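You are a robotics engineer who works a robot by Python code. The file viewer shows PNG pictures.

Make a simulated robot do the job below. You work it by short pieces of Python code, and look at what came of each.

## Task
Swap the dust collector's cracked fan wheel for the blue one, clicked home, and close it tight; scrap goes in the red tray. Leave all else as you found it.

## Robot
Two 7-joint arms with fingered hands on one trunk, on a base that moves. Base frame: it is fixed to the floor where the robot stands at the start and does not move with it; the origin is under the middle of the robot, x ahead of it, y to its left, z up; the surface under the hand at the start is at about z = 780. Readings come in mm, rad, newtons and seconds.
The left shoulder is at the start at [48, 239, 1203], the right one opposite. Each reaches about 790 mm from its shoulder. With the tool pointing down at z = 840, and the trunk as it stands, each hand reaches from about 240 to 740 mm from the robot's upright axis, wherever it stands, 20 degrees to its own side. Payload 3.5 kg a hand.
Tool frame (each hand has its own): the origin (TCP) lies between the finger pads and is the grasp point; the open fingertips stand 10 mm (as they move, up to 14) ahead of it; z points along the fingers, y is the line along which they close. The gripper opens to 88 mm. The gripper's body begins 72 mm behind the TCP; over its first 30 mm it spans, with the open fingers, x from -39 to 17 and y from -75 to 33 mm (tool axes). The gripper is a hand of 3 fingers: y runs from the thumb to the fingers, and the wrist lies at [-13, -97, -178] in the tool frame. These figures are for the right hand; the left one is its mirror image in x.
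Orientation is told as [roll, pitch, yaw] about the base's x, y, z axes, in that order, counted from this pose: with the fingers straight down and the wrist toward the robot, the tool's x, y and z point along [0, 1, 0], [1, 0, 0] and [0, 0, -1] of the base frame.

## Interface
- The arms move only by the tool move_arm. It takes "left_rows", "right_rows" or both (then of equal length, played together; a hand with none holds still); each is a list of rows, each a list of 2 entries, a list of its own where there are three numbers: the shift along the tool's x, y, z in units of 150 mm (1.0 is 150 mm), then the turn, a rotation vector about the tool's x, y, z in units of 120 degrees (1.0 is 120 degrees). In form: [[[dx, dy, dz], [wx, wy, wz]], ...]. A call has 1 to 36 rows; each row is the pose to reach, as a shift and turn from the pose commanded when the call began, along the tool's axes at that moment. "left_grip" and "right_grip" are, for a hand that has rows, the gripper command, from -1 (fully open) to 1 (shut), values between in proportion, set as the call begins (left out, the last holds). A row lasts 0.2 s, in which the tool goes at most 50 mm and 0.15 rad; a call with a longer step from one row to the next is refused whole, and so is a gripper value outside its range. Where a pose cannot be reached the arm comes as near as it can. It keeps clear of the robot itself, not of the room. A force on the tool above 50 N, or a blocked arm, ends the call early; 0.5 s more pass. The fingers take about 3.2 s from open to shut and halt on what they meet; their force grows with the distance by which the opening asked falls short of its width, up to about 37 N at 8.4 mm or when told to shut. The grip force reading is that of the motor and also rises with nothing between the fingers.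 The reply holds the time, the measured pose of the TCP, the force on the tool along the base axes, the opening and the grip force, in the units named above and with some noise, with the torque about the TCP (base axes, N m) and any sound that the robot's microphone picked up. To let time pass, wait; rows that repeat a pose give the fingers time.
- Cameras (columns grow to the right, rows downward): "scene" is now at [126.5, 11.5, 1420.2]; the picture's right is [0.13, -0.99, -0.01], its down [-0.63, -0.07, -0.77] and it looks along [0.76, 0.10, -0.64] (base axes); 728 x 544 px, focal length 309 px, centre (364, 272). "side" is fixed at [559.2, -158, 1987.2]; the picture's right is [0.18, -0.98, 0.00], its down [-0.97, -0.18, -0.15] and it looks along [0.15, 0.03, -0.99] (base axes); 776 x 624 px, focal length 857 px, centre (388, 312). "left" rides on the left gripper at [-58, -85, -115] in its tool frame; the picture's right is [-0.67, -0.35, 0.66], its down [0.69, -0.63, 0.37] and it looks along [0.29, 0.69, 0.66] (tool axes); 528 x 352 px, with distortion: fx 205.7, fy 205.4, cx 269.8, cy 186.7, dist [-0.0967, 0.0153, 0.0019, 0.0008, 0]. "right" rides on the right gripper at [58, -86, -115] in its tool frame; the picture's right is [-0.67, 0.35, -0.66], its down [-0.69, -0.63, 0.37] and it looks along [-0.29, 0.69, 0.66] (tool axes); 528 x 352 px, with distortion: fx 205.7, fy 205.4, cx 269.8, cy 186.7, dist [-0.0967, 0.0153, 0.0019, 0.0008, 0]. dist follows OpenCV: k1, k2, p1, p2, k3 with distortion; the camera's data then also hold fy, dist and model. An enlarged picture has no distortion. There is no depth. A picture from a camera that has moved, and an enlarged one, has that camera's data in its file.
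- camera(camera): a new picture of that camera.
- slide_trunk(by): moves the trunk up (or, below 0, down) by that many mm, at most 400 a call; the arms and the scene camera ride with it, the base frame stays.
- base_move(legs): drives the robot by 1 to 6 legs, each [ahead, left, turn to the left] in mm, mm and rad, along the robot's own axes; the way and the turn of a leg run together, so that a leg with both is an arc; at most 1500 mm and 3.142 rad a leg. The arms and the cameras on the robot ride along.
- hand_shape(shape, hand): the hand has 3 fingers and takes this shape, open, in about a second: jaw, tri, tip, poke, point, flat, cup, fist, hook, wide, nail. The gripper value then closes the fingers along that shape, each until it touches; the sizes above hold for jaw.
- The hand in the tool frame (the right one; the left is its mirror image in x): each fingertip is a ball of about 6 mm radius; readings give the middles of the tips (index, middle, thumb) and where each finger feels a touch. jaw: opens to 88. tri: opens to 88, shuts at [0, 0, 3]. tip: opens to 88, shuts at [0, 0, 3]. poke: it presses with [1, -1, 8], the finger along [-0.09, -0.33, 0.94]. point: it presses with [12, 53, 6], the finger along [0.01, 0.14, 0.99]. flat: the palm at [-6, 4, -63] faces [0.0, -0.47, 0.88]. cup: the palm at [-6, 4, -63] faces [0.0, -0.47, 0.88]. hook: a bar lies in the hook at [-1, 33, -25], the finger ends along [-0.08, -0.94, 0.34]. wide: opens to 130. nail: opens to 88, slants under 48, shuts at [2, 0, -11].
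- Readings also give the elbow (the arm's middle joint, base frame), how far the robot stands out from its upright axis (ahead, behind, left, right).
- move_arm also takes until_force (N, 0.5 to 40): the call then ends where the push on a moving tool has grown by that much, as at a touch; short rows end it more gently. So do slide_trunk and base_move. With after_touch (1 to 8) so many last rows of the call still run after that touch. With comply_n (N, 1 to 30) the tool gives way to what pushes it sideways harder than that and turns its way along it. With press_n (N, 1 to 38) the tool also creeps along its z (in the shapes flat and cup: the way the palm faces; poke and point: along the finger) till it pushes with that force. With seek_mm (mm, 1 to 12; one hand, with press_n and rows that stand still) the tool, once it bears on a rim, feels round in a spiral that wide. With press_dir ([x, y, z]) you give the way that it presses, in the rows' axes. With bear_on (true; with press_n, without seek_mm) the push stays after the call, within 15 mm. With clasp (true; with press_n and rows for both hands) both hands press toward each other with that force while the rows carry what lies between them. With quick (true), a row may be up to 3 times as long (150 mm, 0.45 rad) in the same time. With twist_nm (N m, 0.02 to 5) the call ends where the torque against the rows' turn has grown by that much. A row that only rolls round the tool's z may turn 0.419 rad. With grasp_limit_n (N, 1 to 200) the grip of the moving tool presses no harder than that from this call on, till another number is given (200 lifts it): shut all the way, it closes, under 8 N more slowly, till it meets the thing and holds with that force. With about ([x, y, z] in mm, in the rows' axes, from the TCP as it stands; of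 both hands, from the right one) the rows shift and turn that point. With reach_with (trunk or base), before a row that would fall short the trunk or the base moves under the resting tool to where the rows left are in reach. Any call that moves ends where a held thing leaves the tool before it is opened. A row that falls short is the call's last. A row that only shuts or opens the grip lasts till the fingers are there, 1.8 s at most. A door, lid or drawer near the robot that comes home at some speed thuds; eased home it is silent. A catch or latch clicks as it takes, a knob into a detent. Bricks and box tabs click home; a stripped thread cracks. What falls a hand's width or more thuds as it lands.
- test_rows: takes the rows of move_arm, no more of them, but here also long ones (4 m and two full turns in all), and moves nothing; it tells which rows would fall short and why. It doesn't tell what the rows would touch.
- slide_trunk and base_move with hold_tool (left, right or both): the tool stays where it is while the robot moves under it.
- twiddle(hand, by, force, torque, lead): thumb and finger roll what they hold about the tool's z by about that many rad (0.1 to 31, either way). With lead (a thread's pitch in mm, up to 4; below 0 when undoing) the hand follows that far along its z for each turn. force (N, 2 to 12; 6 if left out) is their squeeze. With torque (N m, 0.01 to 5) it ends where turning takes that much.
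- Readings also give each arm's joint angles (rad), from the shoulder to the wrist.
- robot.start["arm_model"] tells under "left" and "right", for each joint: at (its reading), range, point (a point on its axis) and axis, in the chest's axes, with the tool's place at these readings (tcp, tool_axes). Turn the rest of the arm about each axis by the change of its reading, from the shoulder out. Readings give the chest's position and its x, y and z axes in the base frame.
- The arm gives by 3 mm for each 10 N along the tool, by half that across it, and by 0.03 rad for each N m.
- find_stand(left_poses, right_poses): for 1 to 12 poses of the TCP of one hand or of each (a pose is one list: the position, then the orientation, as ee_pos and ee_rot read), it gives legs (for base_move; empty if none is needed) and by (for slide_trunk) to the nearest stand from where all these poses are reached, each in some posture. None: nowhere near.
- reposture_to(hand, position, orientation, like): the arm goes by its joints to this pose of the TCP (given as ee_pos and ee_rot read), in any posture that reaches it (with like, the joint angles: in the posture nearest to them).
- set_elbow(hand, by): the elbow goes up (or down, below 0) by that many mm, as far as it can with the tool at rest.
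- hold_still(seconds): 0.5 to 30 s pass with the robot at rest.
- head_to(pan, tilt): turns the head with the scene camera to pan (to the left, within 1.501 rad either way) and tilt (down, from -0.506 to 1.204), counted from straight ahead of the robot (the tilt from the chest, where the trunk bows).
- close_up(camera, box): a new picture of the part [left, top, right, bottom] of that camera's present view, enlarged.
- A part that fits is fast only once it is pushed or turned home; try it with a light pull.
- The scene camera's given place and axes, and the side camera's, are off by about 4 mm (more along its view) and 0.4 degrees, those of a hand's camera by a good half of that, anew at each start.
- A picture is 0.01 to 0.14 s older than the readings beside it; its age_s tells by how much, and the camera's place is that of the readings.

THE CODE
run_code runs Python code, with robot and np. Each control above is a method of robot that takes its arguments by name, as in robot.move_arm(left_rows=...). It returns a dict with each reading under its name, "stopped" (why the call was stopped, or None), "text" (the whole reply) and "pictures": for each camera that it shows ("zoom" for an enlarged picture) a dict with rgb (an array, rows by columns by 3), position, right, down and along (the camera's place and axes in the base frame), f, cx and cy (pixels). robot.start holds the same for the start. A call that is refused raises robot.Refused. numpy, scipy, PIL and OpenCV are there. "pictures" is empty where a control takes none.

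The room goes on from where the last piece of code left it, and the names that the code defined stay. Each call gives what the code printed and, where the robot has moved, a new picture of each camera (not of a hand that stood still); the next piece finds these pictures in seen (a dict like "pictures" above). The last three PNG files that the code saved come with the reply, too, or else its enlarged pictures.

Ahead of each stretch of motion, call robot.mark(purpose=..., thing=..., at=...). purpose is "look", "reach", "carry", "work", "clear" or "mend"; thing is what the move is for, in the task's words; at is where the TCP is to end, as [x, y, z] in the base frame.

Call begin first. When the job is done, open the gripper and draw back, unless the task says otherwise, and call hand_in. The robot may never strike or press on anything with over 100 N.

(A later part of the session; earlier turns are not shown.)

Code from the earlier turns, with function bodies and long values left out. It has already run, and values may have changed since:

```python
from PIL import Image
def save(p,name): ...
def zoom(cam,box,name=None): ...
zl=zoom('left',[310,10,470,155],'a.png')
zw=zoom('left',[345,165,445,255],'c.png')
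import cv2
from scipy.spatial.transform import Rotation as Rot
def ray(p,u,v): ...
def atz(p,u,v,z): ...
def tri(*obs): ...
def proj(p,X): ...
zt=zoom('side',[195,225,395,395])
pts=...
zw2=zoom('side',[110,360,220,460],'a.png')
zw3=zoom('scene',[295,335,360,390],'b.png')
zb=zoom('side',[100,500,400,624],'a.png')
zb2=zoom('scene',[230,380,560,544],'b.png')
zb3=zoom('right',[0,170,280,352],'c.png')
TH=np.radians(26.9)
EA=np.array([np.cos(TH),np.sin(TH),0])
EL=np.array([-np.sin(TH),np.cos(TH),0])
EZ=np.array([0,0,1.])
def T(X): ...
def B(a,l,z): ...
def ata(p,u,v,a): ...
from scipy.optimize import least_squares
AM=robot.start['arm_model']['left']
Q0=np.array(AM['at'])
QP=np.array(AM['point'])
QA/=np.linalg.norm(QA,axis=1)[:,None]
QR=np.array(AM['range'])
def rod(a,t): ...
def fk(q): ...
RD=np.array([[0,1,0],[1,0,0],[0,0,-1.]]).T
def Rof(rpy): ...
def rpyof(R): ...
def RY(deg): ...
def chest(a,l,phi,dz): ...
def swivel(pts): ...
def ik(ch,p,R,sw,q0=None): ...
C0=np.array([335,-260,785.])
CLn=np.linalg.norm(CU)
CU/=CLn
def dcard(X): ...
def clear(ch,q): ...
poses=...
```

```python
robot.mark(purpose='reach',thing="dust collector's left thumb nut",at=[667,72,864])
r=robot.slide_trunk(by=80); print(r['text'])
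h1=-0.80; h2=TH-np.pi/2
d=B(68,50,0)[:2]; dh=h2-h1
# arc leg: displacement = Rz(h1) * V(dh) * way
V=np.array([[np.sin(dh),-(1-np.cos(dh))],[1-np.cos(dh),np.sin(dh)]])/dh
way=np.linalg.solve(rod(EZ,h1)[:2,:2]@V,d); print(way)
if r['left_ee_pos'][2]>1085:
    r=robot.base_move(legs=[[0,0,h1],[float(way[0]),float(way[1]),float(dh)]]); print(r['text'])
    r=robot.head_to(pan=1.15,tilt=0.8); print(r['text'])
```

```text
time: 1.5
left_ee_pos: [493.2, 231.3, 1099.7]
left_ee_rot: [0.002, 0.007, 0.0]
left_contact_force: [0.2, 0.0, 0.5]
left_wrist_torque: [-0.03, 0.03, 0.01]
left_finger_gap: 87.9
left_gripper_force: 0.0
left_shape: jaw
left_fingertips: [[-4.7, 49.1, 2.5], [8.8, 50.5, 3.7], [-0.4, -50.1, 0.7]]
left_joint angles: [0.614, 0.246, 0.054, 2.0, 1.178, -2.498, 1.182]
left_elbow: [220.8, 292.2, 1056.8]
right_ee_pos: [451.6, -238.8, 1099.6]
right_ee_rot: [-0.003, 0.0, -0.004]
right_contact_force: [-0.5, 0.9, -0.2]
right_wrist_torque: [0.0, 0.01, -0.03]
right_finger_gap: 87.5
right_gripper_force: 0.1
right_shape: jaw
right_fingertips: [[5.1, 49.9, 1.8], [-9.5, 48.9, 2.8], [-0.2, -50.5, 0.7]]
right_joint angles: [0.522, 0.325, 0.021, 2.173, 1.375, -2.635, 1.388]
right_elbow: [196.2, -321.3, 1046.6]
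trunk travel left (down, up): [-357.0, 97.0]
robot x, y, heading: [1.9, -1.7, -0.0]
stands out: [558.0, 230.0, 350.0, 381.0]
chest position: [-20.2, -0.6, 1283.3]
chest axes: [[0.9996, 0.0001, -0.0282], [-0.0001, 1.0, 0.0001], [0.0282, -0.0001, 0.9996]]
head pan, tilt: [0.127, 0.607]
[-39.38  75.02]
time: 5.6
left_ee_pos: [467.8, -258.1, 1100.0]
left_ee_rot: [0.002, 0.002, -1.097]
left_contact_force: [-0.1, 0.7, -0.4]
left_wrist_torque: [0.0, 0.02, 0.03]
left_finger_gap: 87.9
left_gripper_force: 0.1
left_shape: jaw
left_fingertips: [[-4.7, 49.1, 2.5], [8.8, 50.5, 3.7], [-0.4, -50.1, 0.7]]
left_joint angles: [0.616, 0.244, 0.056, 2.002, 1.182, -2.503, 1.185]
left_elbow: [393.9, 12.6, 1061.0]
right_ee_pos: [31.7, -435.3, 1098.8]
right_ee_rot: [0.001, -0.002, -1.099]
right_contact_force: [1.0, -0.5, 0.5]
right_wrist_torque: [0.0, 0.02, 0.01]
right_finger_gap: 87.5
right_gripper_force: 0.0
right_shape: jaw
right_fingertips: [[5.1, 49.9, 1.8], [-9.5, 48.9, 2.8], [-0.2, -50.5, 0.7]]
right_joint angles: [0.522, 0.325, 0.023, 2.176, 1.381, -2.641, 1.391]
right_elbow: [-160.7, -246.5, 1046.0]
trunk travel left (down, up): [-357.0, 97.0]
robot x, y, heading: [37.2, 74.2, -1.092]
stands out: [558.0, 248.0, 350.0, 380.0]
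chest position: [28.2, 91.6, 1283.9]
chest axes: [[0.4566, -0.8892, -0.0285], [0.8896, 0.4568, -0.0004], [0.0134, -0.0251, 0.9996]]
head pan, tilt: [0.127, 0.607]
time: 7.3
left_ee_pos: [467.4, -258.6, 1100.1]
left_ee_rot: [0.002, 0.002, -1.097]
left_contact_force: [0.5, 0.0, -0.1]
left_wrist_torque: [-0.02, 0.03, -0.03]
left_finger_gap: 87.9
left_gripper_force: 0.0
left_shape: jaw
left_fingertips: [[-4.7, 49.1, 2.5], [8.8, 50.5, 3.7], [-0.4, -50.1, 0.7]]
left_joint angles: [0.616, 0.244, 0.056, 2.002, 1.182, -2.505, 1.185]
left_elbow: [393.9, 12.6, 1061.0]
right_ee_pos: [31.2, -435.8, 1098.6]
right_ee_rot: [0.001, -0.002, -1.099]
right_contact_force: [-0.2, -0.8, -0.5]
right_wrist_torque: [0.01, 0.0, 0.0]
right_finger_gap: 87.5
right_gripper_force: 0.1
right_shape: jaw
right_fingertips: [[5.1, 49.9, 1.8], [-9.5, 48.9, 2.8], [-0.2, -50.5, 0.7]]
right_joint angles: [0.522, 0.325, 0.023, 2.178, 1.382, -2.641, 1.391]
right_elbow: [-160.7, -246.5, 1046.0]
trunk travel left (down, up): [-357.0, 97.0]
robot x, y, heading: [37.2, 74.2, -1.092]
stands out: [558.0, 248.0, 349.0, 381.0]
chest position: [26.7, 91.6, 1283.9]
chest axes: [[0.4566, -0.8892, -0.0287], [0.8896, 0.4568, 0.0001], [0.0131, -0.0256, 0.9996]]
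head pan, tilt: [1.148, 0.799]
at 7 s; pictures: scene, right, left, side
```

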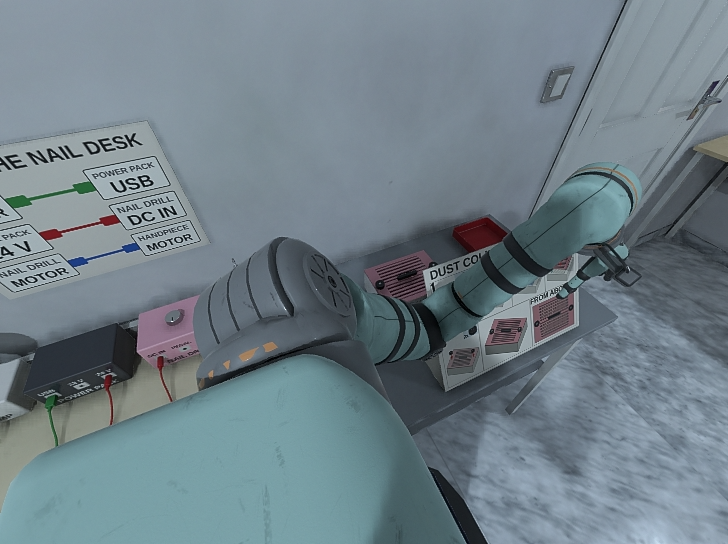

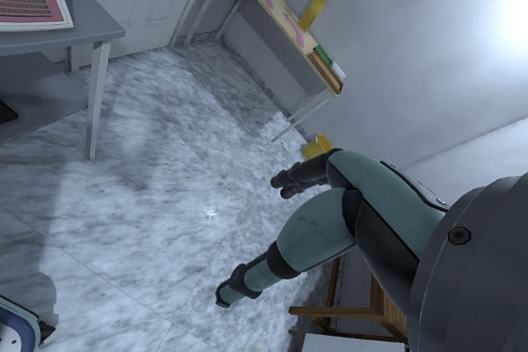

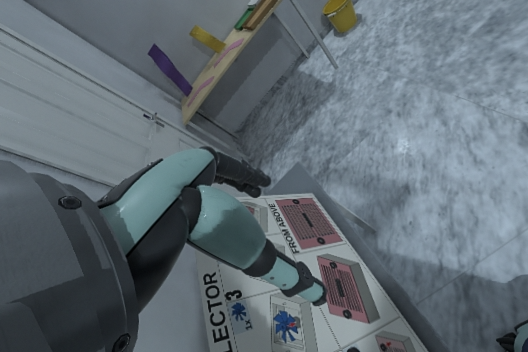

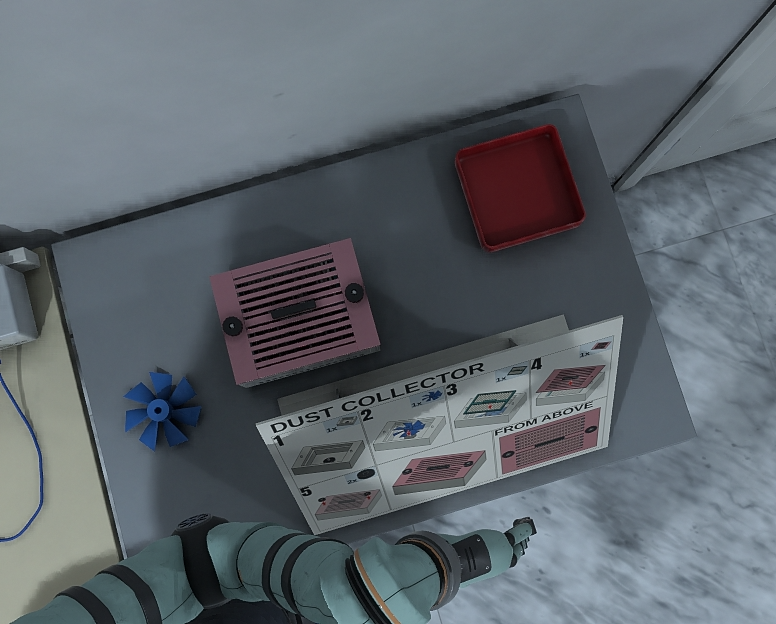

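```python
from scipy.spatial.transform import Slerp
last=r
def pose(): return np.array(last['left_ee_pos'],float),Rof(last['left_ee_rot'])
def show(r,extra=True):
    global last
    last=r
    p,R=pose(); e=rpyof(rod(EZ,-TH)@R)
    print('t',r['time'],'TCP(a,l,z)',T(p),'rpy deg',np.degrees(e),'F',T(r['left_contact_force']),'M',T(r['left_wrist_torque']),'gap',r['left_finger_gap'],'gf',r['left_gripper_force'],'elbow',T(r['left_elbow']).round(),'stopped',r['stopped'])
    known=('time','left_','right_','trunk travel','robot x','stands out','chest','head pan')
    for ln in r['text'].split('\n'):
        if not ln.startswith(known) or 'touch' in ln: print('    |',ln)
    return r
def curclear():
    ch=(np.array(last['chest position']),np.array(last['chest axes']).T); return clear(ch,np.array(last['left_joint angles']))
def G(op): return float(np.clip(1-2*op/88,-1,1))
def mkrows(ps,Rs,p0=None,R0=None):
    if p0 is None: p0,R0=pose()
    return [[(R0.T@(p-p0)/150).tolist(),(Rot.from_matrix(R0.T@R).as_rotvec()/np.radians(120)).tolist()] for p,R in zip(ps,Rs)]
def plan(wps,step=35,rstep=0.12,blend=30):
    p0,R0=pose(); P=[p0]+[np.array(w[0],float) for w in wps]; Rs=[R0]
    for w in wps: Rs.append(w[1] if w[1] is not None else Rs[-1])
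    seg=[max(np.linalg.norm(P[i+1]-P[i])/step,Rot.from_matrix(Rs[i].T@Rs[i+1]).magnitude()/rstep,1e-3) for i in range(len(wps))]
    s=np.r_[0,np.cumsum(seg)]; P=np.array(P); sl=Slerp(s,Rot.from_matrix(np.array(Rs)))
    n=max(int(np.ceil(s[-1]+(1.5 if s[-1]>1 else 0))),1)
    w=np.minimum(1,np.minimum(np.arange(n)+1,n-np.arange(n))/2.2); u=np.cumsum(w)/w.sum()*s[-1]
    ps=[];rs=[]
    for x in u:
        x=min(x,s[-1]); b=min(blend/step,x,s[-1]-x); xs=np.clip(np.linspace(x-b,x+b,9),0,s[-1])
        ps.append(np.array([np.interp(xs,s,P[:,k]).mean() for k in range(3)])); rs.append(sl(xs).mean().as_matrix())
    return ps,rs
def go(wps,op=None,step=35,rstep=0.12,blend=30,test=False,**kw):
    ps,rs=plan(wps,step,rstep,blend); rows=mkrows(ps,rs)
    if test: print(len(rows),robot.test_rows(left_rows=rows)['text']); return
    if op is not None: kw['left_grip']=G(op)
    return show(robot.move_arm(left_rows=rows,**kw))
def mark(pu,th,p): robot.mark(purpose=pu,thing=th,at=[round(float(x),1) for x in p])
wp=[(B(560,-270,1105),RY(-90)),(B(627,-237,1040),RY(-90)),(B(627,-237,905),RY(-90))]
go(wp,test=True)
mark('reach',"dust collector's left thumb nut",B(627,-237,864))
show(robot.hand_shape(shape='tip',hand='left'))
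r=go(wp,op=46,blend=50); print(curclear(),r['left_fingertips'],r['chest position'])
V1=r['pictures']['left']
z1=zoom('left',[220,90,400,260],'a.png')
```

```text
18 every row is in reach
left fingertips at the last pose, as now bent (base frame): [[683.0, 27.0, 905.0], [696.0, 33.0, 904.0], [642.0, 118.0, 906.0]]
t 8.2 TCP(a,l,z) [ 299.78 -441.95 1100.1 ] rpy deg [  0.11   0.11 -89.75] F [ 0.76 -0.05 -0.1 ] M [-0.04 -0.   -0.01] gap 85.9 gf 0.0 elbow [ 357. -167. 1061.] stopped None
t 12.8 TCP(a,l,z) [ 627.59 -236.31  910.7 ] rpy deg [  0.11   0.23 -89.75] F [-0.04  0.13  0.4 ] M [0.   0.   0.02] gap 45.3 gf 0.1 elbow [399.  -6. 999.] stopped None
    | left joints allow a turn about the tool's z of: [4.014, -3.665]
[203. 135. 117. 110.] [[0.0, 29.5, 3.3], [7.4, -2.5, -39.3], [-0.5, -29.8, 2.7]] [26.6, 92.9, 1281.6]
Traceback (most recent call last):
  File "code10", line 43, in <module>
    V1=r['pictures']['left']
       ~~~~~~~~~~~~~^^^^^^^^
KeyError: 'left'
at 13 s; pictures: scene, left, side
```

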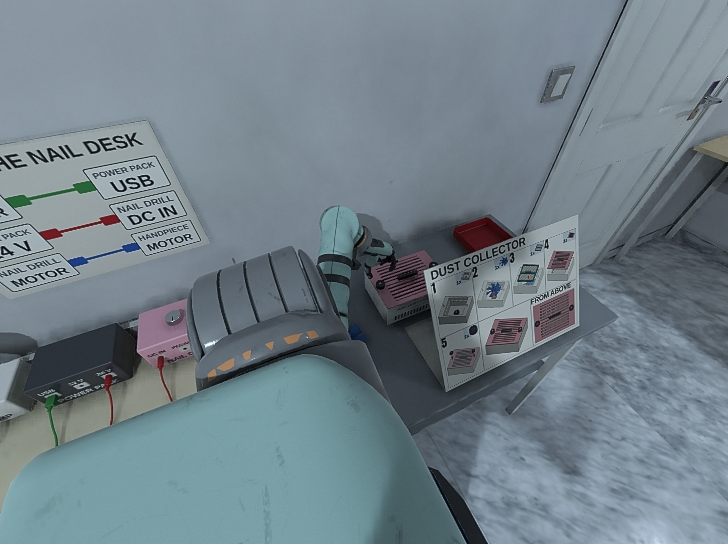

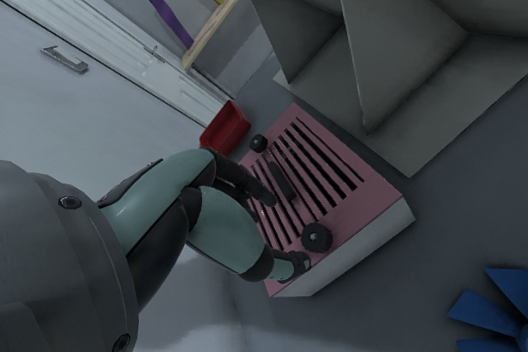

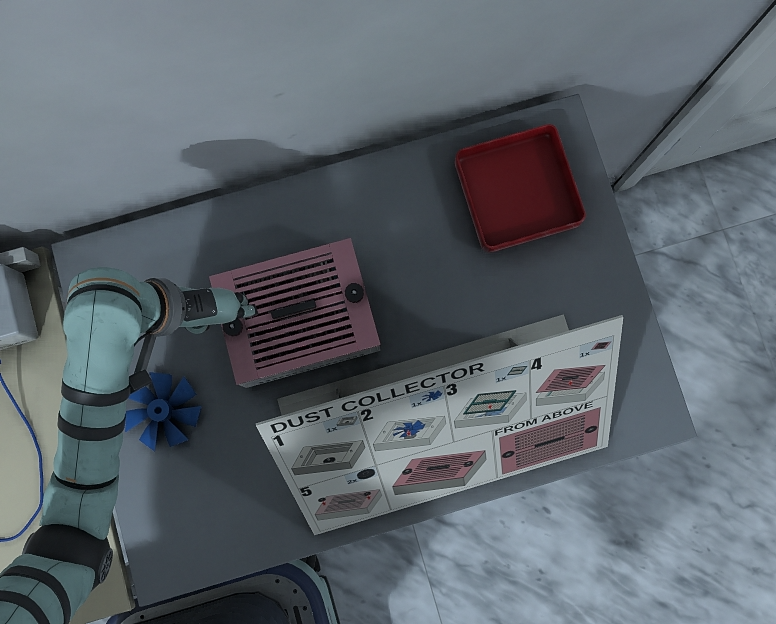

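```python
rr=robot.camera(camera='left'); print(rr.keys(),rr['text'])
V1=rr['pictures']['left']
for i in range(3):
    p=robot.camera(camera='left')['pictures']['left']; print(T(p['position']),p['along']*100)
z1=zoom('left',[230,95,430,310],'a.png')
z1n=zoom('left',[272,207,360,266],'b.png')
z1s=zoom('side',[180,270,310,370],'c.png')
```

```text
dict_keys(['stopped', 'text', 'taken', 'pictures']) taken
[ 568.33 -152.87 1025.1 ] [ 57.12 -48.34 -66.34]
[ 568.33 -152.87 1025.1 ] [ 57.12 -48.34 -66.34]
[ 568.33 -152.87 1025.1 ] [ 57.12 -48.34 -66.34]
at 13 s; pictures: a.png, b.png, c.png
```

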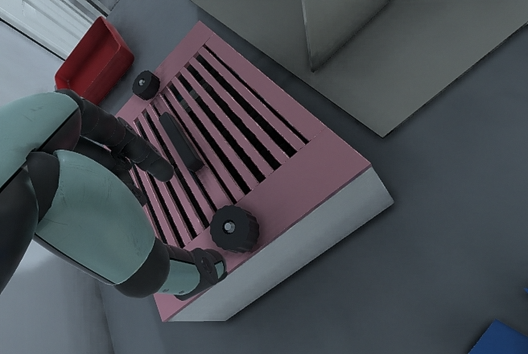

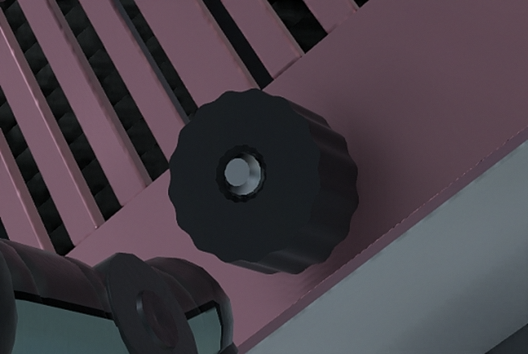

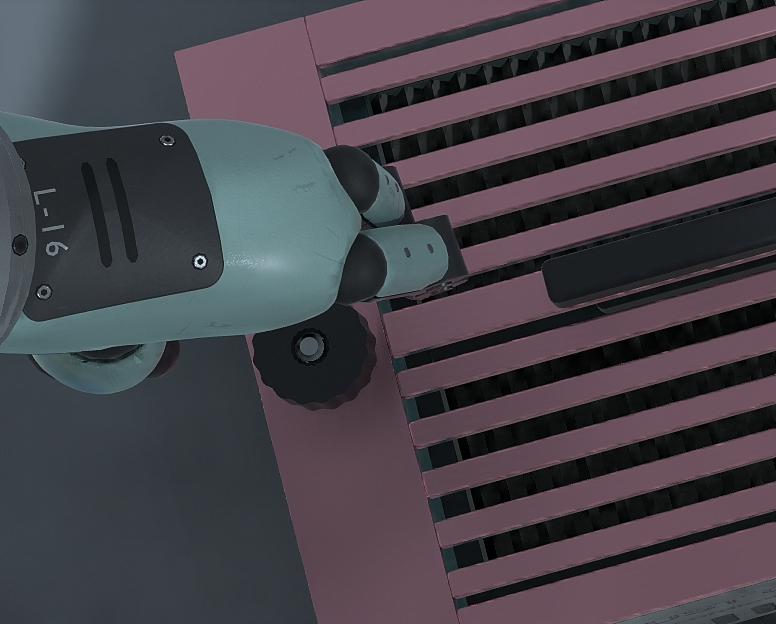

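```python
OBS=[]  # (camera name, picture, point name, u, v)
def add(cam,p,d):
    for k,(u,v) in d.items(): OBS.append((cam,p,k,u,v))
for k,o in pts.items():
    for (p,u,v) in o: OBS.append(('side' if p is zt else 'left' if p is zl else 'scene',p,k,u,v))
add('side',zw2,{'hub':(345,313),'b1':(615,288),'b2':(581,416)});add('scene',zw3,{'hub':(343,209),'b1':(582,210),'b2':(547,341)});add('left',zw,{'hub':(225,165.5)})
add('left',z1n,{'studL':(237,172.5)})
add('left',z1,{'studR':(141.5,82),'nearL':(371,163.5),'farL':(163,321),'nearR':(200.5,20),'nearLbot':(394,201.5),'foot':(383,136.5)})
add('left',zl,{'foot':(371,292)}); add('side',zb,{'foot':(458,42)}); add('scene',zb2,{'foot':(358,123)})
def corr(p,e):
    M=np.array([p['right'],p['down'],p['along']]).T; M2=M@Rot.from_rotvec(e[3:]).as_matrix()
    q=dict(p); q['position']=np.array(p['position'])+M@e[:3]; q['right'],q['down'],q['along']=M2.T; return q
CE={'side':np.zeros(6),'left':np.zeros(6),'scene':np.zeros(6)}
SIG={'side':np.r_[3,3,6,[np.radians(.3)]*3],'scene':np.r_[3,3,6,[np.radians(.3)]*3],'left':np.r_[1.6,1.6,3,[np.radians(.17)]*3]}
SAME=[('nearL','farL'),('nearL','farR'),('nearL','nearR'),('studL','studR')]
KNOWN=[] # (cam,picture,X,u,v,sigma mm)
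def bundle(verbose=True):
    names=sorted({o[2] for o in OBS}); X0=np.array([tri(*[(o[1],o[3],o[4]) for o in OBS if o[2]==n])[0] for n in names])
    shots=sorted({tuple(np.round(o[1]['position'],1)) for o in OBS if o[0]!='side'})
    cams=list(CE)
    def f(x):
        E={c:x[6*i:6*i+6]*SIG[c] for i,c in enumerate(cams)}; ns=len(shots); sh=x[18:18+6*ns].reshape(-1,6); X=x[18+6*ns:].reshape(-1,3)
        res=[x[:18+6*ns]]; cache={}
        for c,p,k,u,v in OBS:
            if id(p) not in cache:
                e=E[c].copy()
                if c!='side': e=e+sh[shots.index(tuple(np.round(p['position'],1)))]*np.r_[.5,.5,.5,.001,.001,.001]
                cache[id(p)]=corr(p,e)
            res.append((proj(cache[id(p)],X[names.index(k)])-[u,v])/1.0)
        for c,p,Xk,u,v,s in KNOWN:
            q=corr(p,E[c]); res.append((proj(q,Xk)-[u,v])/p['f']*np.linalg.norm(Xk-q['position'])/s)
        for a,b in SAME: res.append([(X[names.index(a),2]-X[names.index(b),2])/0.2])
        return np.concatenate(res)
    s=least_squares(f,np.r_[np.zeros(18+6*len(shots)),X0.ravel()])
    cov=np.linalg.inv(s.jac.T@s.jac); sd=np.sqrt(np.diag(cov))[18+6*len(shots):].reshape(-1,3)
    for i,c in enumerate(cams):
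        CE[c]=s.x[6*i:6*i+6]*SIG[c]
        if verbose: print(c,CE[c][:3],np.degrees(CE[c][3:]))
    X=s.x[18+6*len(shots):].reshape(-1,3); print('cost',s.cost,len(s.fun)-len(s.x))
    if verbose:
        for n,x,d in zip(names,X,sd): print(n,T(x),d)
    return dict(zip(names,X))
PT=bundle()
p,R=pose()
zi=zoom('left',[235,170,295,215]); im=zi['rgb'].copy()
for q,col in ((zi,(255,0,0)),(corr(zi,CE['left']),(0,255,0))):
    X=p+R@np.array(last['left_fingertips'][0]); uv=proj(q,X); print(uv)
    cv2.circle(im,tuple(int(x) for x in uv),int(6*zi['f']/np.linalg.norm(X-q['position'])),col,1)
Image.fromarray(np.clip(im*1.8,0,255).astype(np.uint8)).save('a.png')
```

```text
side [-1.78  1.14  0.77] [-0.17 -0.07 -0.03]
left [-1.23 -0.14  0.69] [-0.06  0.02 -0.01]
scene [0.45 2.37 2.28] [-0.18  0.03  0.13]
cost 13.266330207803446 43
b1 [ 541.51 -154.51  792.54] [1.08 0.94 2.9 ]
b2 [ 517.23 -137.79  781.34] [1.03 0.94 2.99]
farL [ 699.82 -220.7   856.54] [1.59 1.08 2.52]
farR [ 697.8  -416.88  856.52] [1.95 1.3  2.52]
foot [ 522.39 -256.71  782.22] [1.11 0.98 2.93]
hub [551.35 -99.25 807.16] [1.07 1.01 2.87]
nearL [ 549.82 -218.63  856.52] [1.06 0.88 2.51]
nearLbot [ 549.64 -218.83  784.05] [1.13 0.92 2.88]
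nearR [ 547.77 -414.98  856.53] [1.4  1.32 2.52]
studL [ 624.78 -234.42  870.01] [1.32 0.94 2.46]
studR [ 623.07 -400.91  870.  ] [1.61 1.25 2.47]
[284.35 236.97]
[295.03 236.95]
at 13 s; pictures: a.png
```

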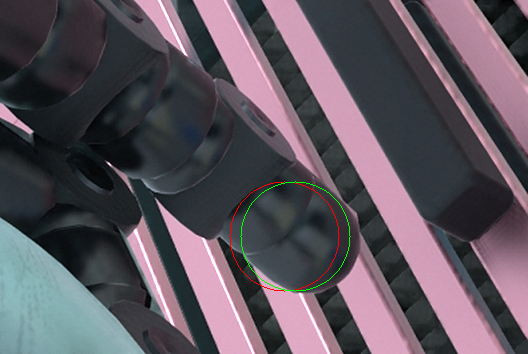

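```python
KNOWN.append(('left',zi,p+R@np.array(last['left_fingertips'][0]),302,238,0.7))
PT=bundle(False); print(T(PT['studL']),T(PT['studR']),T(PT['hub']))
def descend(xy,R,zfast,zend,f=2.0,op=None,fine=1.2,pre=(),step=14,**kw):
    tgt=np.r_[xy[:2],zfast]
    ps,rs=plan(list(pre)+[(tgt,R)],step=step)
    z=zfast
    while z>zend+1e-6:
        z=max(z-fine,zend); ps.append(np.r_[xy[:2],z]); rs.append(R)
    if op is not None: kw['left_grip']=G(op)
    return show(robot.move_arm(left_rows=mkrows(ps,rs),until_force=f,**kw))
mark('reach',"dust collector's left thumb nut",np.r_[PT['studL'][:2],865])
r=descend(PT['studL'],RY(-90),869,859,op=40)
z2=zoom('left',[225,150,335,235],'a.png')
```

```text
cost 13.40519891775822 45
[ 624.9  -234.36  870.72] [ 623.2  -400.86  870.71] [551.48 -99.2  807.84]
t 15.4 TCP(a,l,z) [ 623.53 -234.59  867.5 ] rpy deg [ -0.23  -0.11 -90.27] F [-0.13  0.18 -0.1 ] M [-0.01 -0.    0.  ] gap 40.2 gf 0.0 elbow [389.  -5. 995.] stopped stopped in row 7 (left hand): the force on the tool changed by as much as was asked; the commanded pose now lies on the row's line, as far along as the tool got
    | left joints allow a turn about the tool's z of: [4.014, -3.491]
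    | stopped in row 7 (left hand): the force on the tool changed by as much as was asked; the commanded pose now lies on the row's line, as far along as the tool got
at 15 s; pictures: scene, left, side, a.png
```

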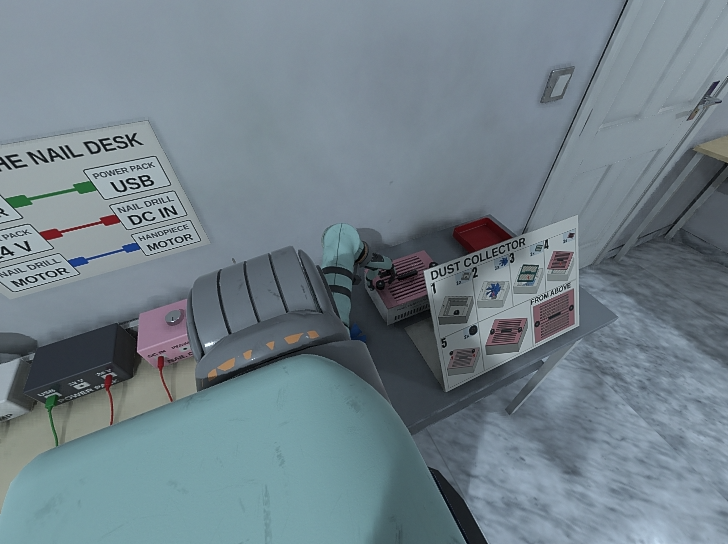

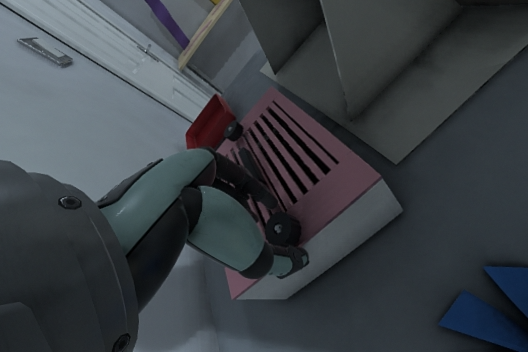

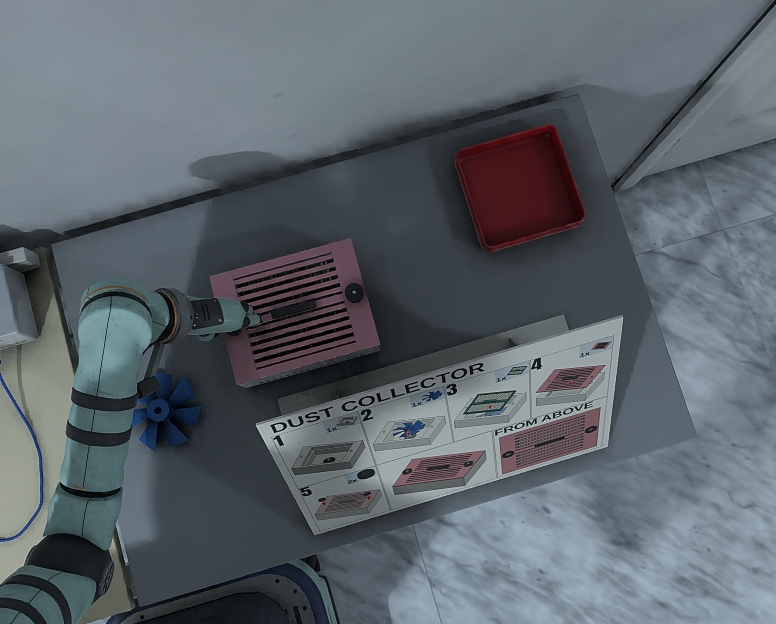

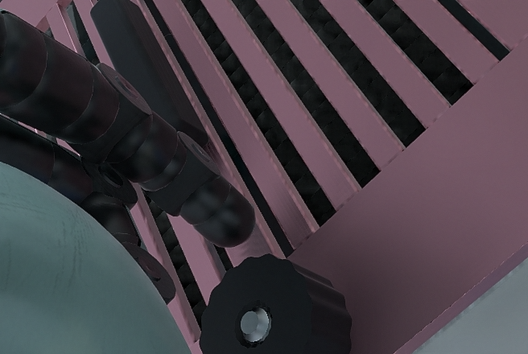

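```python
z2a=zoom('left',[320,130,430,230],'a.png'); z2b=zoom('left',[200,65,310,155],'b.png'); z2c=zoom('left',[210,205,330,310],'c.png')
print(T(z2a['position']))
```

```text
[ 566.69 -149.69  981.9 ]
at 15 s; pictures: a.png, b.png, c.png
```

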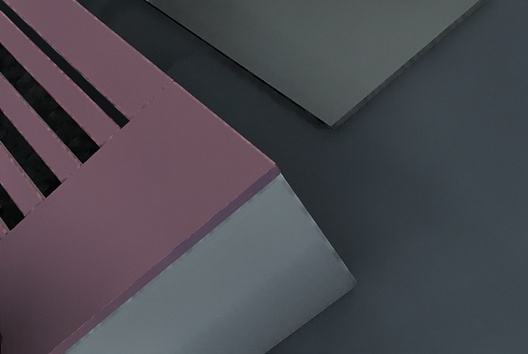

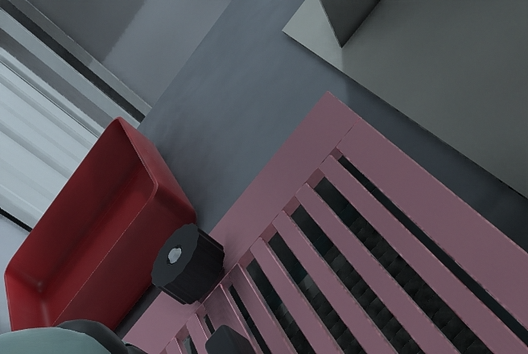

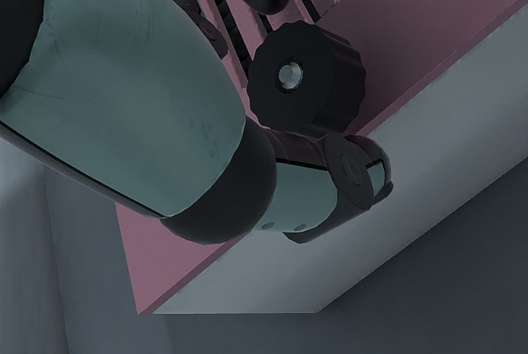

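```python
add('left',z2,{'studL':(251.5,323)}); add('left',z2a,{'nearL':(275,164),'nearLbot':(356,283),'foot':(329,125)})
add('left',z2b,{'nearR':(328,91),'studR':(172.5,255)}); add('left',z2c,{'farL':(138,314)})
PT=bundle()
q=corr(z1n,CE['left']); sx=PT['studL']
def fitcirc(q,uvs,xy):
    f=lambda x:[np.linalg.norm(atz(q,u,v,x[0])[:2]-xy[:2])-x[1] for u,v in uvs]
    s=least_squares(f,[860,12]); return s.x,s.fun
print('nut top',fitcirc(q,[(169,165),(228,91),(320,185),(238,263),(176,221),(293,107)],sx))
print('nut bottom',[T(atz(q,u,v,857))-T(sx) for u,v in [(358,195),(300,272),(345,140)]])
```

```text
side [-1.65  1.77  0.27] [-0.07 -0.08 -0.03]
left [-1.82 -0.24  1.38] [-0.06  0.02 -0.03]
scene [0.79 2.06 2.15] [-0.15 -0.01  0.13]
cost 19.495300739224156 59
b1 [ 542.79 -154.72  791.97] [0.89 0.67 1.87]
b2 [ 518.51 -137.99  780.67] [0.87 0.68 1.96]
farL [ 701.13 -220.85  856.59] [1.25 0.76 1.49]
farR [ 699.08 -417.25  856.57] [1.47 1.15 1.49]
foot [ 523.73 -257.22  781.98] [0.83 0.82 1.82]
hub [552.62 -99.38 806.6 ] [0.92 0.68 1.87]
nearL [ 550.9  -218.98  856.58] [0.85 0.68 1.48]
nearLbot [ 551.17 -219.04  782.99] [0.86 0.7  1.79]
nearR [ 548.81 -415.34  856.6 ] [1.04 1.18 1.48]
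studL [ 625.93 -234.69  869.64] [1.04 0.7  1.46]
studR [ 624.34 -401.33  869.64] [1.21 1.1  1.47]
nut top (array([868.9 ,  12.82]), array([-0.1 ,  0.83,  0.1 , -0.88, -0.51,  0.56]))
nut bottom [array([-10.29,   7.77, -12.64]), array([  3.73,  11.41, -12.64]), array([-13.47,  -0.05, -12.64])]
at 15 s; pictures: none, as the robot has not moved
```

```python
r=descend(PT['studL'],RY(-90),867,862,f=3,fine=0.7)
print([k for k in r.keys() if k.startswith('left')])
```

```text
t 16.5 TCP(a,l,z) [ 623.76 -233.92  868.1 ] rpy deg [ -0.23  -0.29 -90.27] F [-0.31  0.49  3.3 ] M [-0.07 -0.01 -0.01] gap 38.5 gf 0.1 elbow [387.  -5. 993.] stopped stopped in row 3 (left hand): the force on the tool changed by as much as was asked; the commanded pose now lies on the row's line, as far along as the tool got
    | left_touch: [[-2.2, 28.0, 9.9], -, -]
    | left joints allow a turn about the tool's z of: [4.014, -3.491]
    | stopped in row 3 (left hand): the force on the tool changed by as much as was asked; the commanded pose now lies on the row's line, as far along as the tool got
['left_ee_pos', 'left_ee_rot', 'left_contact_force', 'left_wrist_torque', 'left_finger_gap', 'left_gripper_force', 'left_shape', 'left_fingertips', 'left_touch', 'left_joint angles', 'left_elbow', "left joints allow a turn about the tool's z of"]
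at 16 s; pictures: scene, side
```

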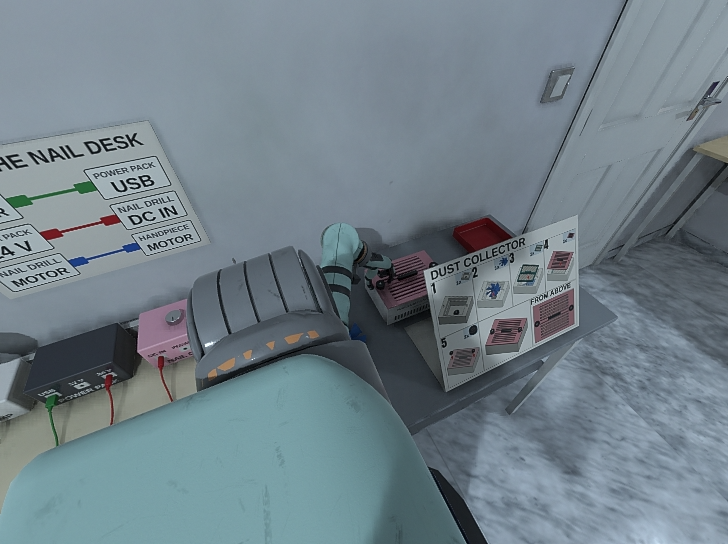

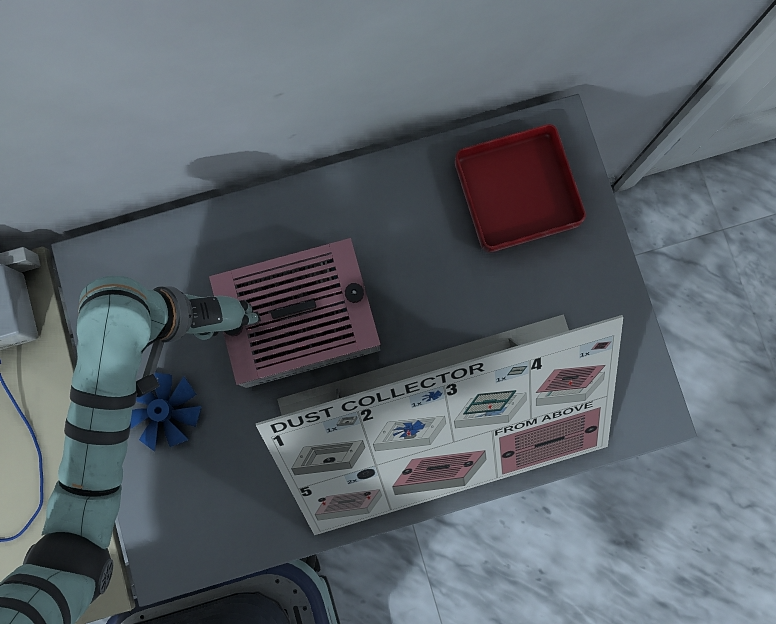

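```python
ZK={'nearL':(857.8,0.5)}
def bundle(verbose=True):
    names=sorted({o[2] for o in OBS}); X0=np.array([tri(*[(o[1],o[3],o[4]) for o in OBS if o[2]==n])[0] for n in names])
    shots=sorted({tuple(np.round(o[1]['position'],1)) for o in OBS if o[0]!='side'})
    cams=list(CE)
    def f(x):
        E={c:x[6*i:6*i+6]*SIG[c] for i,c in enumerate(cams)}; ns=len(shots); sh=x[18:18+6*ns].reshape(-1,6); X=x[18+6*ns:].reshape(-1,3)
        res=[x[:18+6*ns]]; cache={}
        for c,p,k,u,v in OBS:
            if id(p) not in cache:
                e=E[c].copy()
                if c!='side': e=e+sh[shots.index(tuple(np.round(p['position'],1)))]*np.r_[.5,.5,.5,.001,.001,.001]
                cache[id(p)]=corr(p,e)
            res.append((proj(cache[id(p)],X[names.index(k)])-[u,v])/1.0)
        for c,p,Xk,u,v,s in KNOWN:
            q=corr(p,E[c]); res.append((proj(q,Xk)-[u,v])/p['f']*np.linalg.norm(Xk-q['position'])/s)
        for a,b in SAME: res.append([(X[names.index(a),2]-X[names.index(b),2])/0.2])
        for a,(z,s) in ZK.items(): res.append([(X[names.index(a),2]-z)/s])
        return np.concatenate(res)
    s=least_squares(f,np.r_[np.zeros(18+6*len(shots)),X0.ravel()])
    cov=np.linalg.inv(s.jac.T@s.jac); sd=np.sqrt(np.diag(cov))[18+6*len(shots):].reshape(-1,3)
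    for i,c in enumerate(cams):
        CE[c]=s.x[6*i:6*i+6]*SIG[c]
        if verbose: print(c,CE[c][:3],np.degrees(CE[c][3:]))
    X=s.x[18+6*len(shots):].reshape(-1,3); print('cost',s.cost,len(s.fun)-len(s.x))
    if verbose:
        for n,x,d in zip(names,X,sd): print(n,T(x),d)
    return dict(zip(names,X))
PT=bundle()
tg=np.r_[PT['studL'][:2],869.0]
mark('reach',"dust collector's left thumb nut",tg)
r=show(robot.move_arm(left_rows=mkrows([tg+[0,0,0.6]]*2,[RY(-90)]*2),left_grip=G(32)))
mark('work',"dust collector's left thumb nut",tg+[0,0,12])
r=show(robot.twiddle(hand='left',by=-12.56,force=8,lead=-1.5))
z3=zoom('left',[235,185,335,265],'a.png'); z3s=zoom('side',[195,225,395,395],'b.png')
```

```text
side [-1.9   1.93  1.18] [-0.08 -0.1  -0.06]
left [-1.95 -0.52  0.66] [-0.07 -0.   -0.04]
scene [0.71 1.89 2.47] [-0.14 -0.03  0.12]
cost 19.79932949930473 60
b1 [ 542.51 -154.48  793.19] [0.77 0.66 1.02]
b2 [ 518.26 -137.78  781.93] [0.77 0.68 1.12]
farL [ 700.6  -220.42  857.68] [0.91 0.73 0.51]
farR [ 698.65 -416.49  857.67] [1.14 0.96 0.51]
foot [ 523.56 -256.82  783.18] [0.71 0.74 0.98]
hub [552.29 -99.24 807.8 ] [0.8  0.68 1.04]
nearL [ 550.64 -218.61  857.68] [0.68 0.62 0.47]
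nearLbot [ 550.93 -218.7   784.2 ] [0.72 0.65 0.89]
nearR [ 548.65 -414.65  857.69] [0.87 0.95 0.51]
studL [ 625.54 -234.27  870.69] [0.77 0.65 0.59]
studR [ 624.04 -400.65  870.68] [0.96 0.91 0.59]
t 17.3 TCP(a,l,z) [ 628.9  -233.95  868.4 ] rpy deg [  0.4    0.   -89.64] F [-0.23 -0.89  0.5 ] M [-0.02 -0.01 -0.01] gap 31.2 gf 0.1 elbow [389.  -4. 994.] stopped None
    | left joints allow a turn about the tool's z of: [4.014, -3.491]
t 72.4 TCP(a,l,z) [ 617.56 -230.66  872.3 ] rpy deg [ 1.09 -0.29 90.38] F [-0.22  0.   -0.4 ] M [ 0.03  0.01 -0.01] gap 74.2 gf 0.0 elbow [ 356. -192. 1081.] stopped None
    | fingers rolled: -12.566
    | strokes: 5
at 72 s; pictures: scene, left, side, a.png, b.png
```

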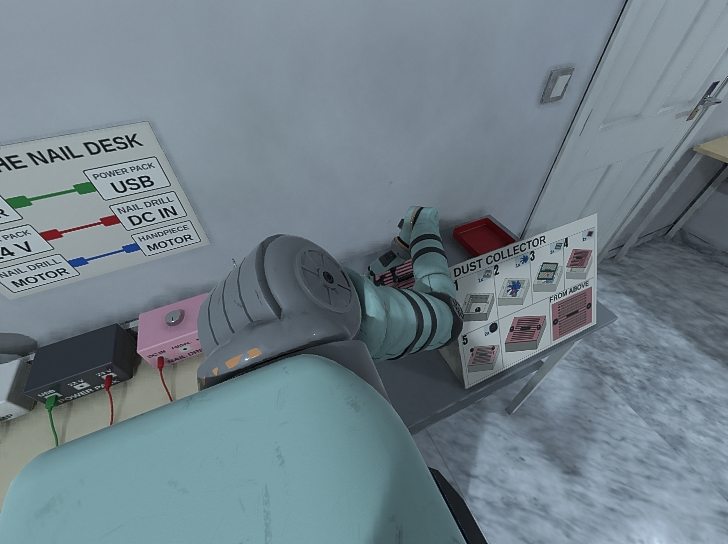

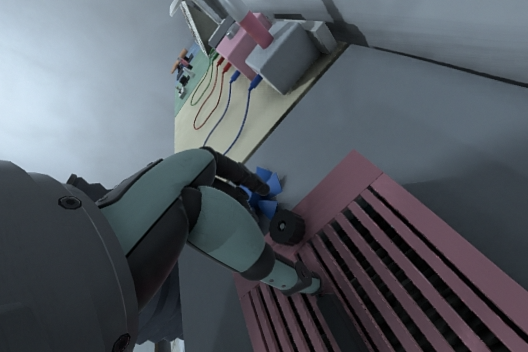

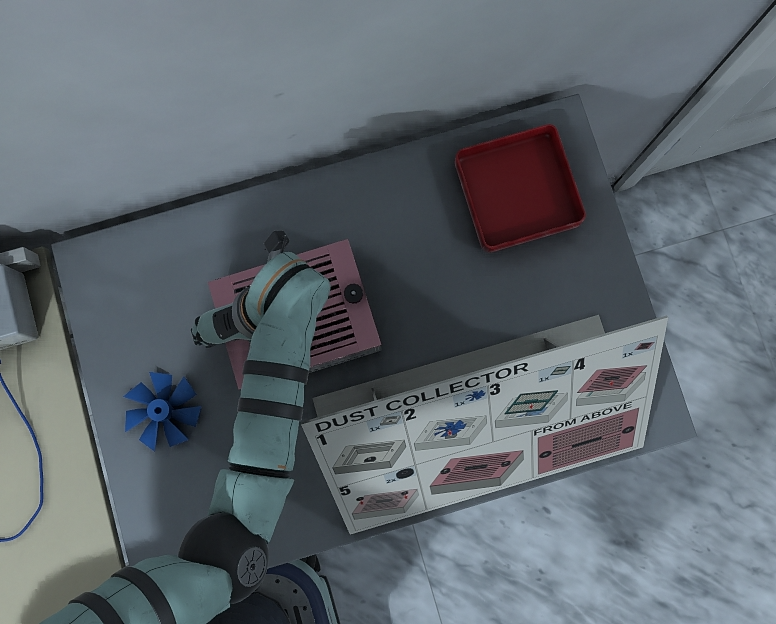

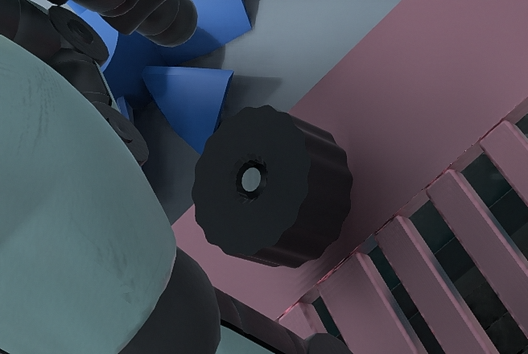

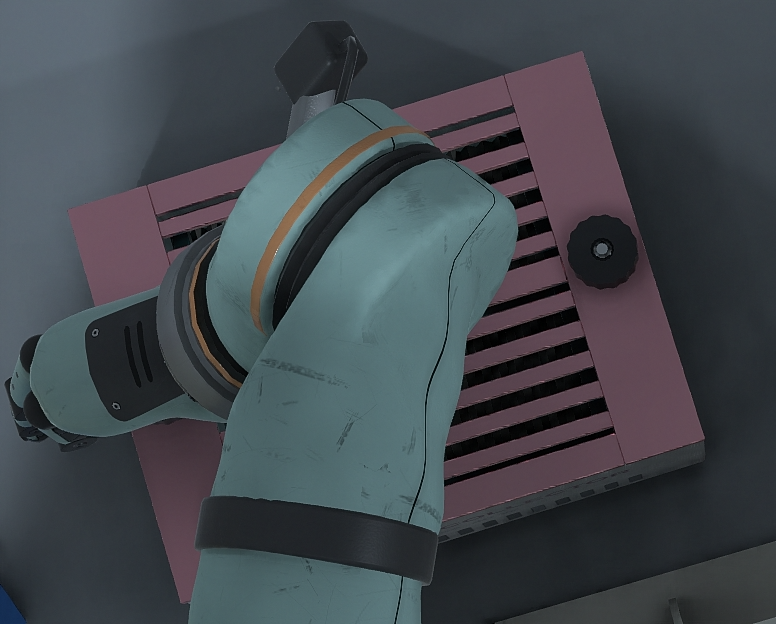

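```python
print(last['text'])
zc1=zoom('side',[285,380,425,545],'a.png'); zc2=zoom('side',[570,300,710,460],'b.png'); z3b=zoom('left',[225,130,425,310],'c.png')
```

```text
time: 72.4
left_ee_pos: [655.1, 73.7, 872.3]
left_ee_rot: [0.019, -0.005, 2.047]
left_contact_force: [-0.2, -0.1, -0.4]
left_mean force: [0.01, -0.01, -0.18]
left_wrist_torque: [0.02, 0.02, -0.01]
left_finger_gap: 74.2
left_gripper_force: 0.0
left_shape: tip
left_fingertips: [[-0.2, 43.3, 2.8], [8.6, -3.3, -40.3], [0.4, -43.6, 1.9]]
left_joint angles: [0.791, 0.169, 1.464, 1.185, -0.438, -2.306, 2.772]
left_elbow: [403.9, -10.3, 1081.2]
right_ee_pos: [31.8, -435.5, 1098.8]
right_ee_rot: [0.001, -0.002, -1.099]
right_contact_force: [0.9, 0.1, -0.2]
right_mean force: [0.07, -0.01, -0.25]
right_wrist_torque: [0.02, 0.01, 0.08]
right_finger_gap: 87.5
right_gripper_force: 0.0
right_shape: jaw
right_fingertips: [[5.1, 49.9, 1.8], [-9.5, 48.9, 2.8], [-0.2, -50.5, 0.7]]
right_joint angles: [0.518, 0.321, 0.023, 2.176, 1.37, -2.63, 1.381]
right_elbow: [-159.3, -245.0, 1047.0]
trunk travel left (down, up): [-359.0, 96.0]
robot x, y, heading: [37.2, 74.2, -1.092]
stands out: [515.0, 248.0, 631.0, 380.0]
chest position: [28.3, 91.9, 1284.0]
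chest axes: [[0.4566, -0.8892, -0.028], [0.8896, 0.4568, -0.0005], [0.0133, -0.0247, 0.9996]]
head pan, tilt: [1.148, 0.799]
fingers rolled: -12.566
strokes: 5
at 72 s; pictures: a.png, b.png, c.png
```

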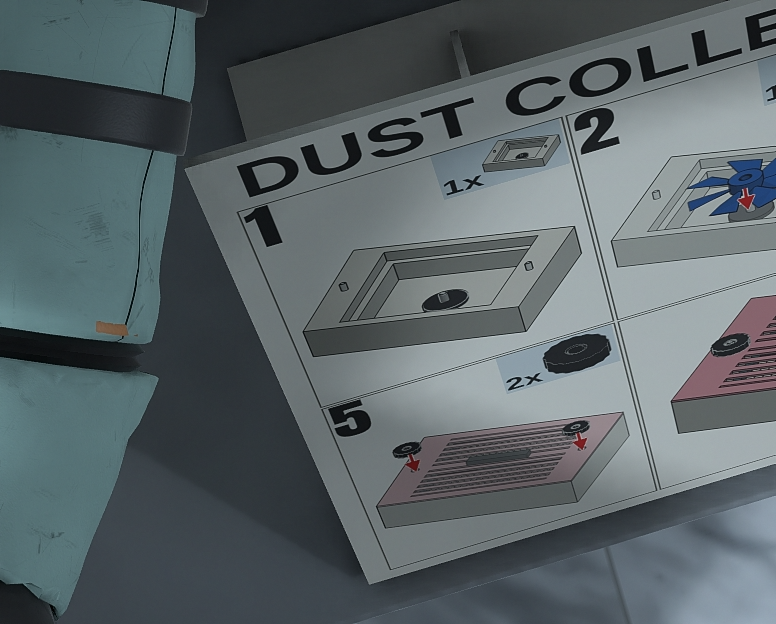

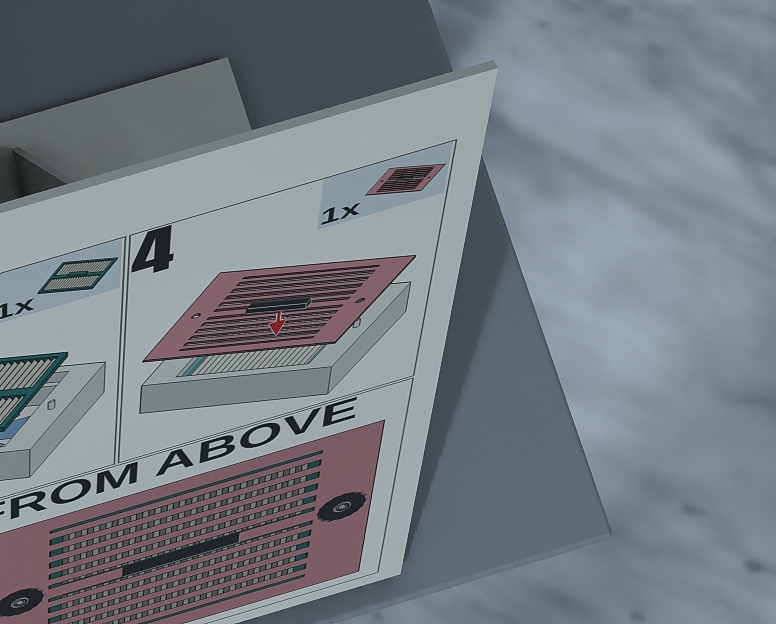

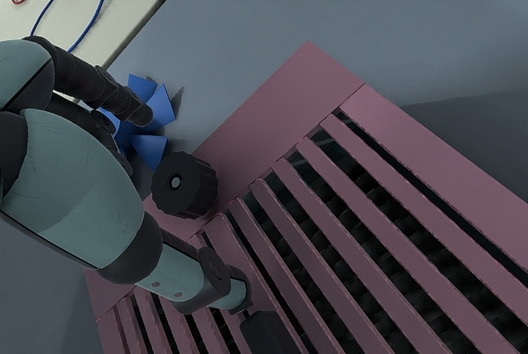

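```python
cs=lambda p:corr(p,CE['side']); cl=lambda p:corr(p,CE['left'])
za=zoom('side',[250,305,630,545])
CARD0={'TL':atz(cs(za),13,311,1046),'TR':atz(cs(za),762,91,1046),'BL':atz(cs(za),133,537,784),'FL':atz(cs(za),56,258,784),'FR':atz(cs(za),640,87,784)}
CARD1={'TL':atz(cs(zc1),186,168,1046),'TR':atz(cs(zc2),497,68,1046),'BL':atz(cs(zc1),370,584,784),'FL':atz(cs(zc1),227,68,784),'FR':atz(cs(zc2),227,58,784)}
for k in CARD0: print(k,T(CARD0[k]),T(CARD1[k]),T(CARD1[k]-CARD0[k]))
def rigid(A,Bq):
    A=np.array(A)[:,:2];Bq=np.array(Bq)[:,:2];a=A-A.mean(0);b=Bq-Bq.mean(0)
    th=np.arctan2((a[:,0]*b[:,1]-a[:,1]*b[:,0]).sum(),(a*b).sum()); R=rod(EZ,th); t=np.r_[Bq.mean(0),0]-R@np.r_[A.mean(0),0]
    return th,R,t,np.abs((A@R[:2,:2].T+t[:2])-Bq).max()
ZG=857.7
REF={'farL':atz(cs(zt),74,189,ZG),'farR':atz(cs(zt),593,48,ZG),'nearR':atz(cs(zt),701,439,ZG),'nearL':atz(cs(zt),174,585,ZG),'studR':atz(cs(zt),605,246,870.7),'studL':atz(cs(zt),156,370,870.7)}
def boxpose(p,d):
    th,R,t,e=rigid([REF[k] for k in d],[atz(cs(p),*d[k],REF[k][2]) for k in d]); out={k:R@PT[k]+t for k in REF}
    print('turn',np.degrees(th).round(2),'err',e.round(2),'studL',T(out['studL']),'studR',T(out['studR'])); return out
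BX=boxpose(z3s,{'farL':(69,211),'farR':(582,52),'nearR':(704,438),'studR':(601,249),'nearL':(181,603)})
q=cl(z3); print('stud by hand cam',T(atz(q,251.5,180,870.7)),'farL',T(atz(cl(z3b),308,41,ZG)),T(BX['farL']))
st=atz(q,251.5,180,870.7)
print('nut top now',fitcirc(q,[(192,176),(195,220),(246,106),(270,106),(305,137),(308,180),(238,251),(207,240),(222,122),(284,232)],st))
q=cl(z1n); st=atz(q,237,172.5,870.7)
print('nut top before',fitcirc(q,[(169,165),(228,91),(320,185),(238,263),(176,221),(293,107),(260,89),(184,128),(203,250),(317,145),(305,225)],st))
```

```text
TL [ 481.98 -257.26 1046.  ] [ 468.38 -304.51 1046.  ] [-13.6  -47.26   0.  ]
TR [ 483.15 -677.67 1046.  ] [ 468.66 -725.04 1046.  ] [-14.49 -47.37   0.  ]
BL [ 330.43 -258.39  784.  ] [ 318.08 -304.68  784.  ] [-12.36 -46.3    0.  ]
FL [ 524.11 -257.28  784.  ] [ 511.28 -304.46  784.  ] [-12.84 -47.17   0.  ]
FR [ 525.31 -677.09  784.  ] [ 511.33 -725.09  784.  ] [-13.98 -47.99   0.  ]
turn 2.01 err 0.48 studL [ 618.99 -232.73  870.69] studR [ 623.32 -399.06  870.68]
stud by hand cam [ 619.69 -232.11  870.7 ] farL [ 693.68 -215.75  857.7 ] [ 693.52 -216.27  857.68]
nut top now (array([872.02,  12.66]), array([ 0.11,  0.  ,  0.27,  0.09,  0.39,  0.11, -0.7 , -0.1 , -0.11, -0.07]))
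nut top before (array([869.64,  12.75]), array([ 0.03,  0.19,  0.06, -0.07,  0.09, -0.08,  0.17, -0.15, -0.27,  0.03, -0.01]))
at 72 s; pictures: 052_zoom.png
```

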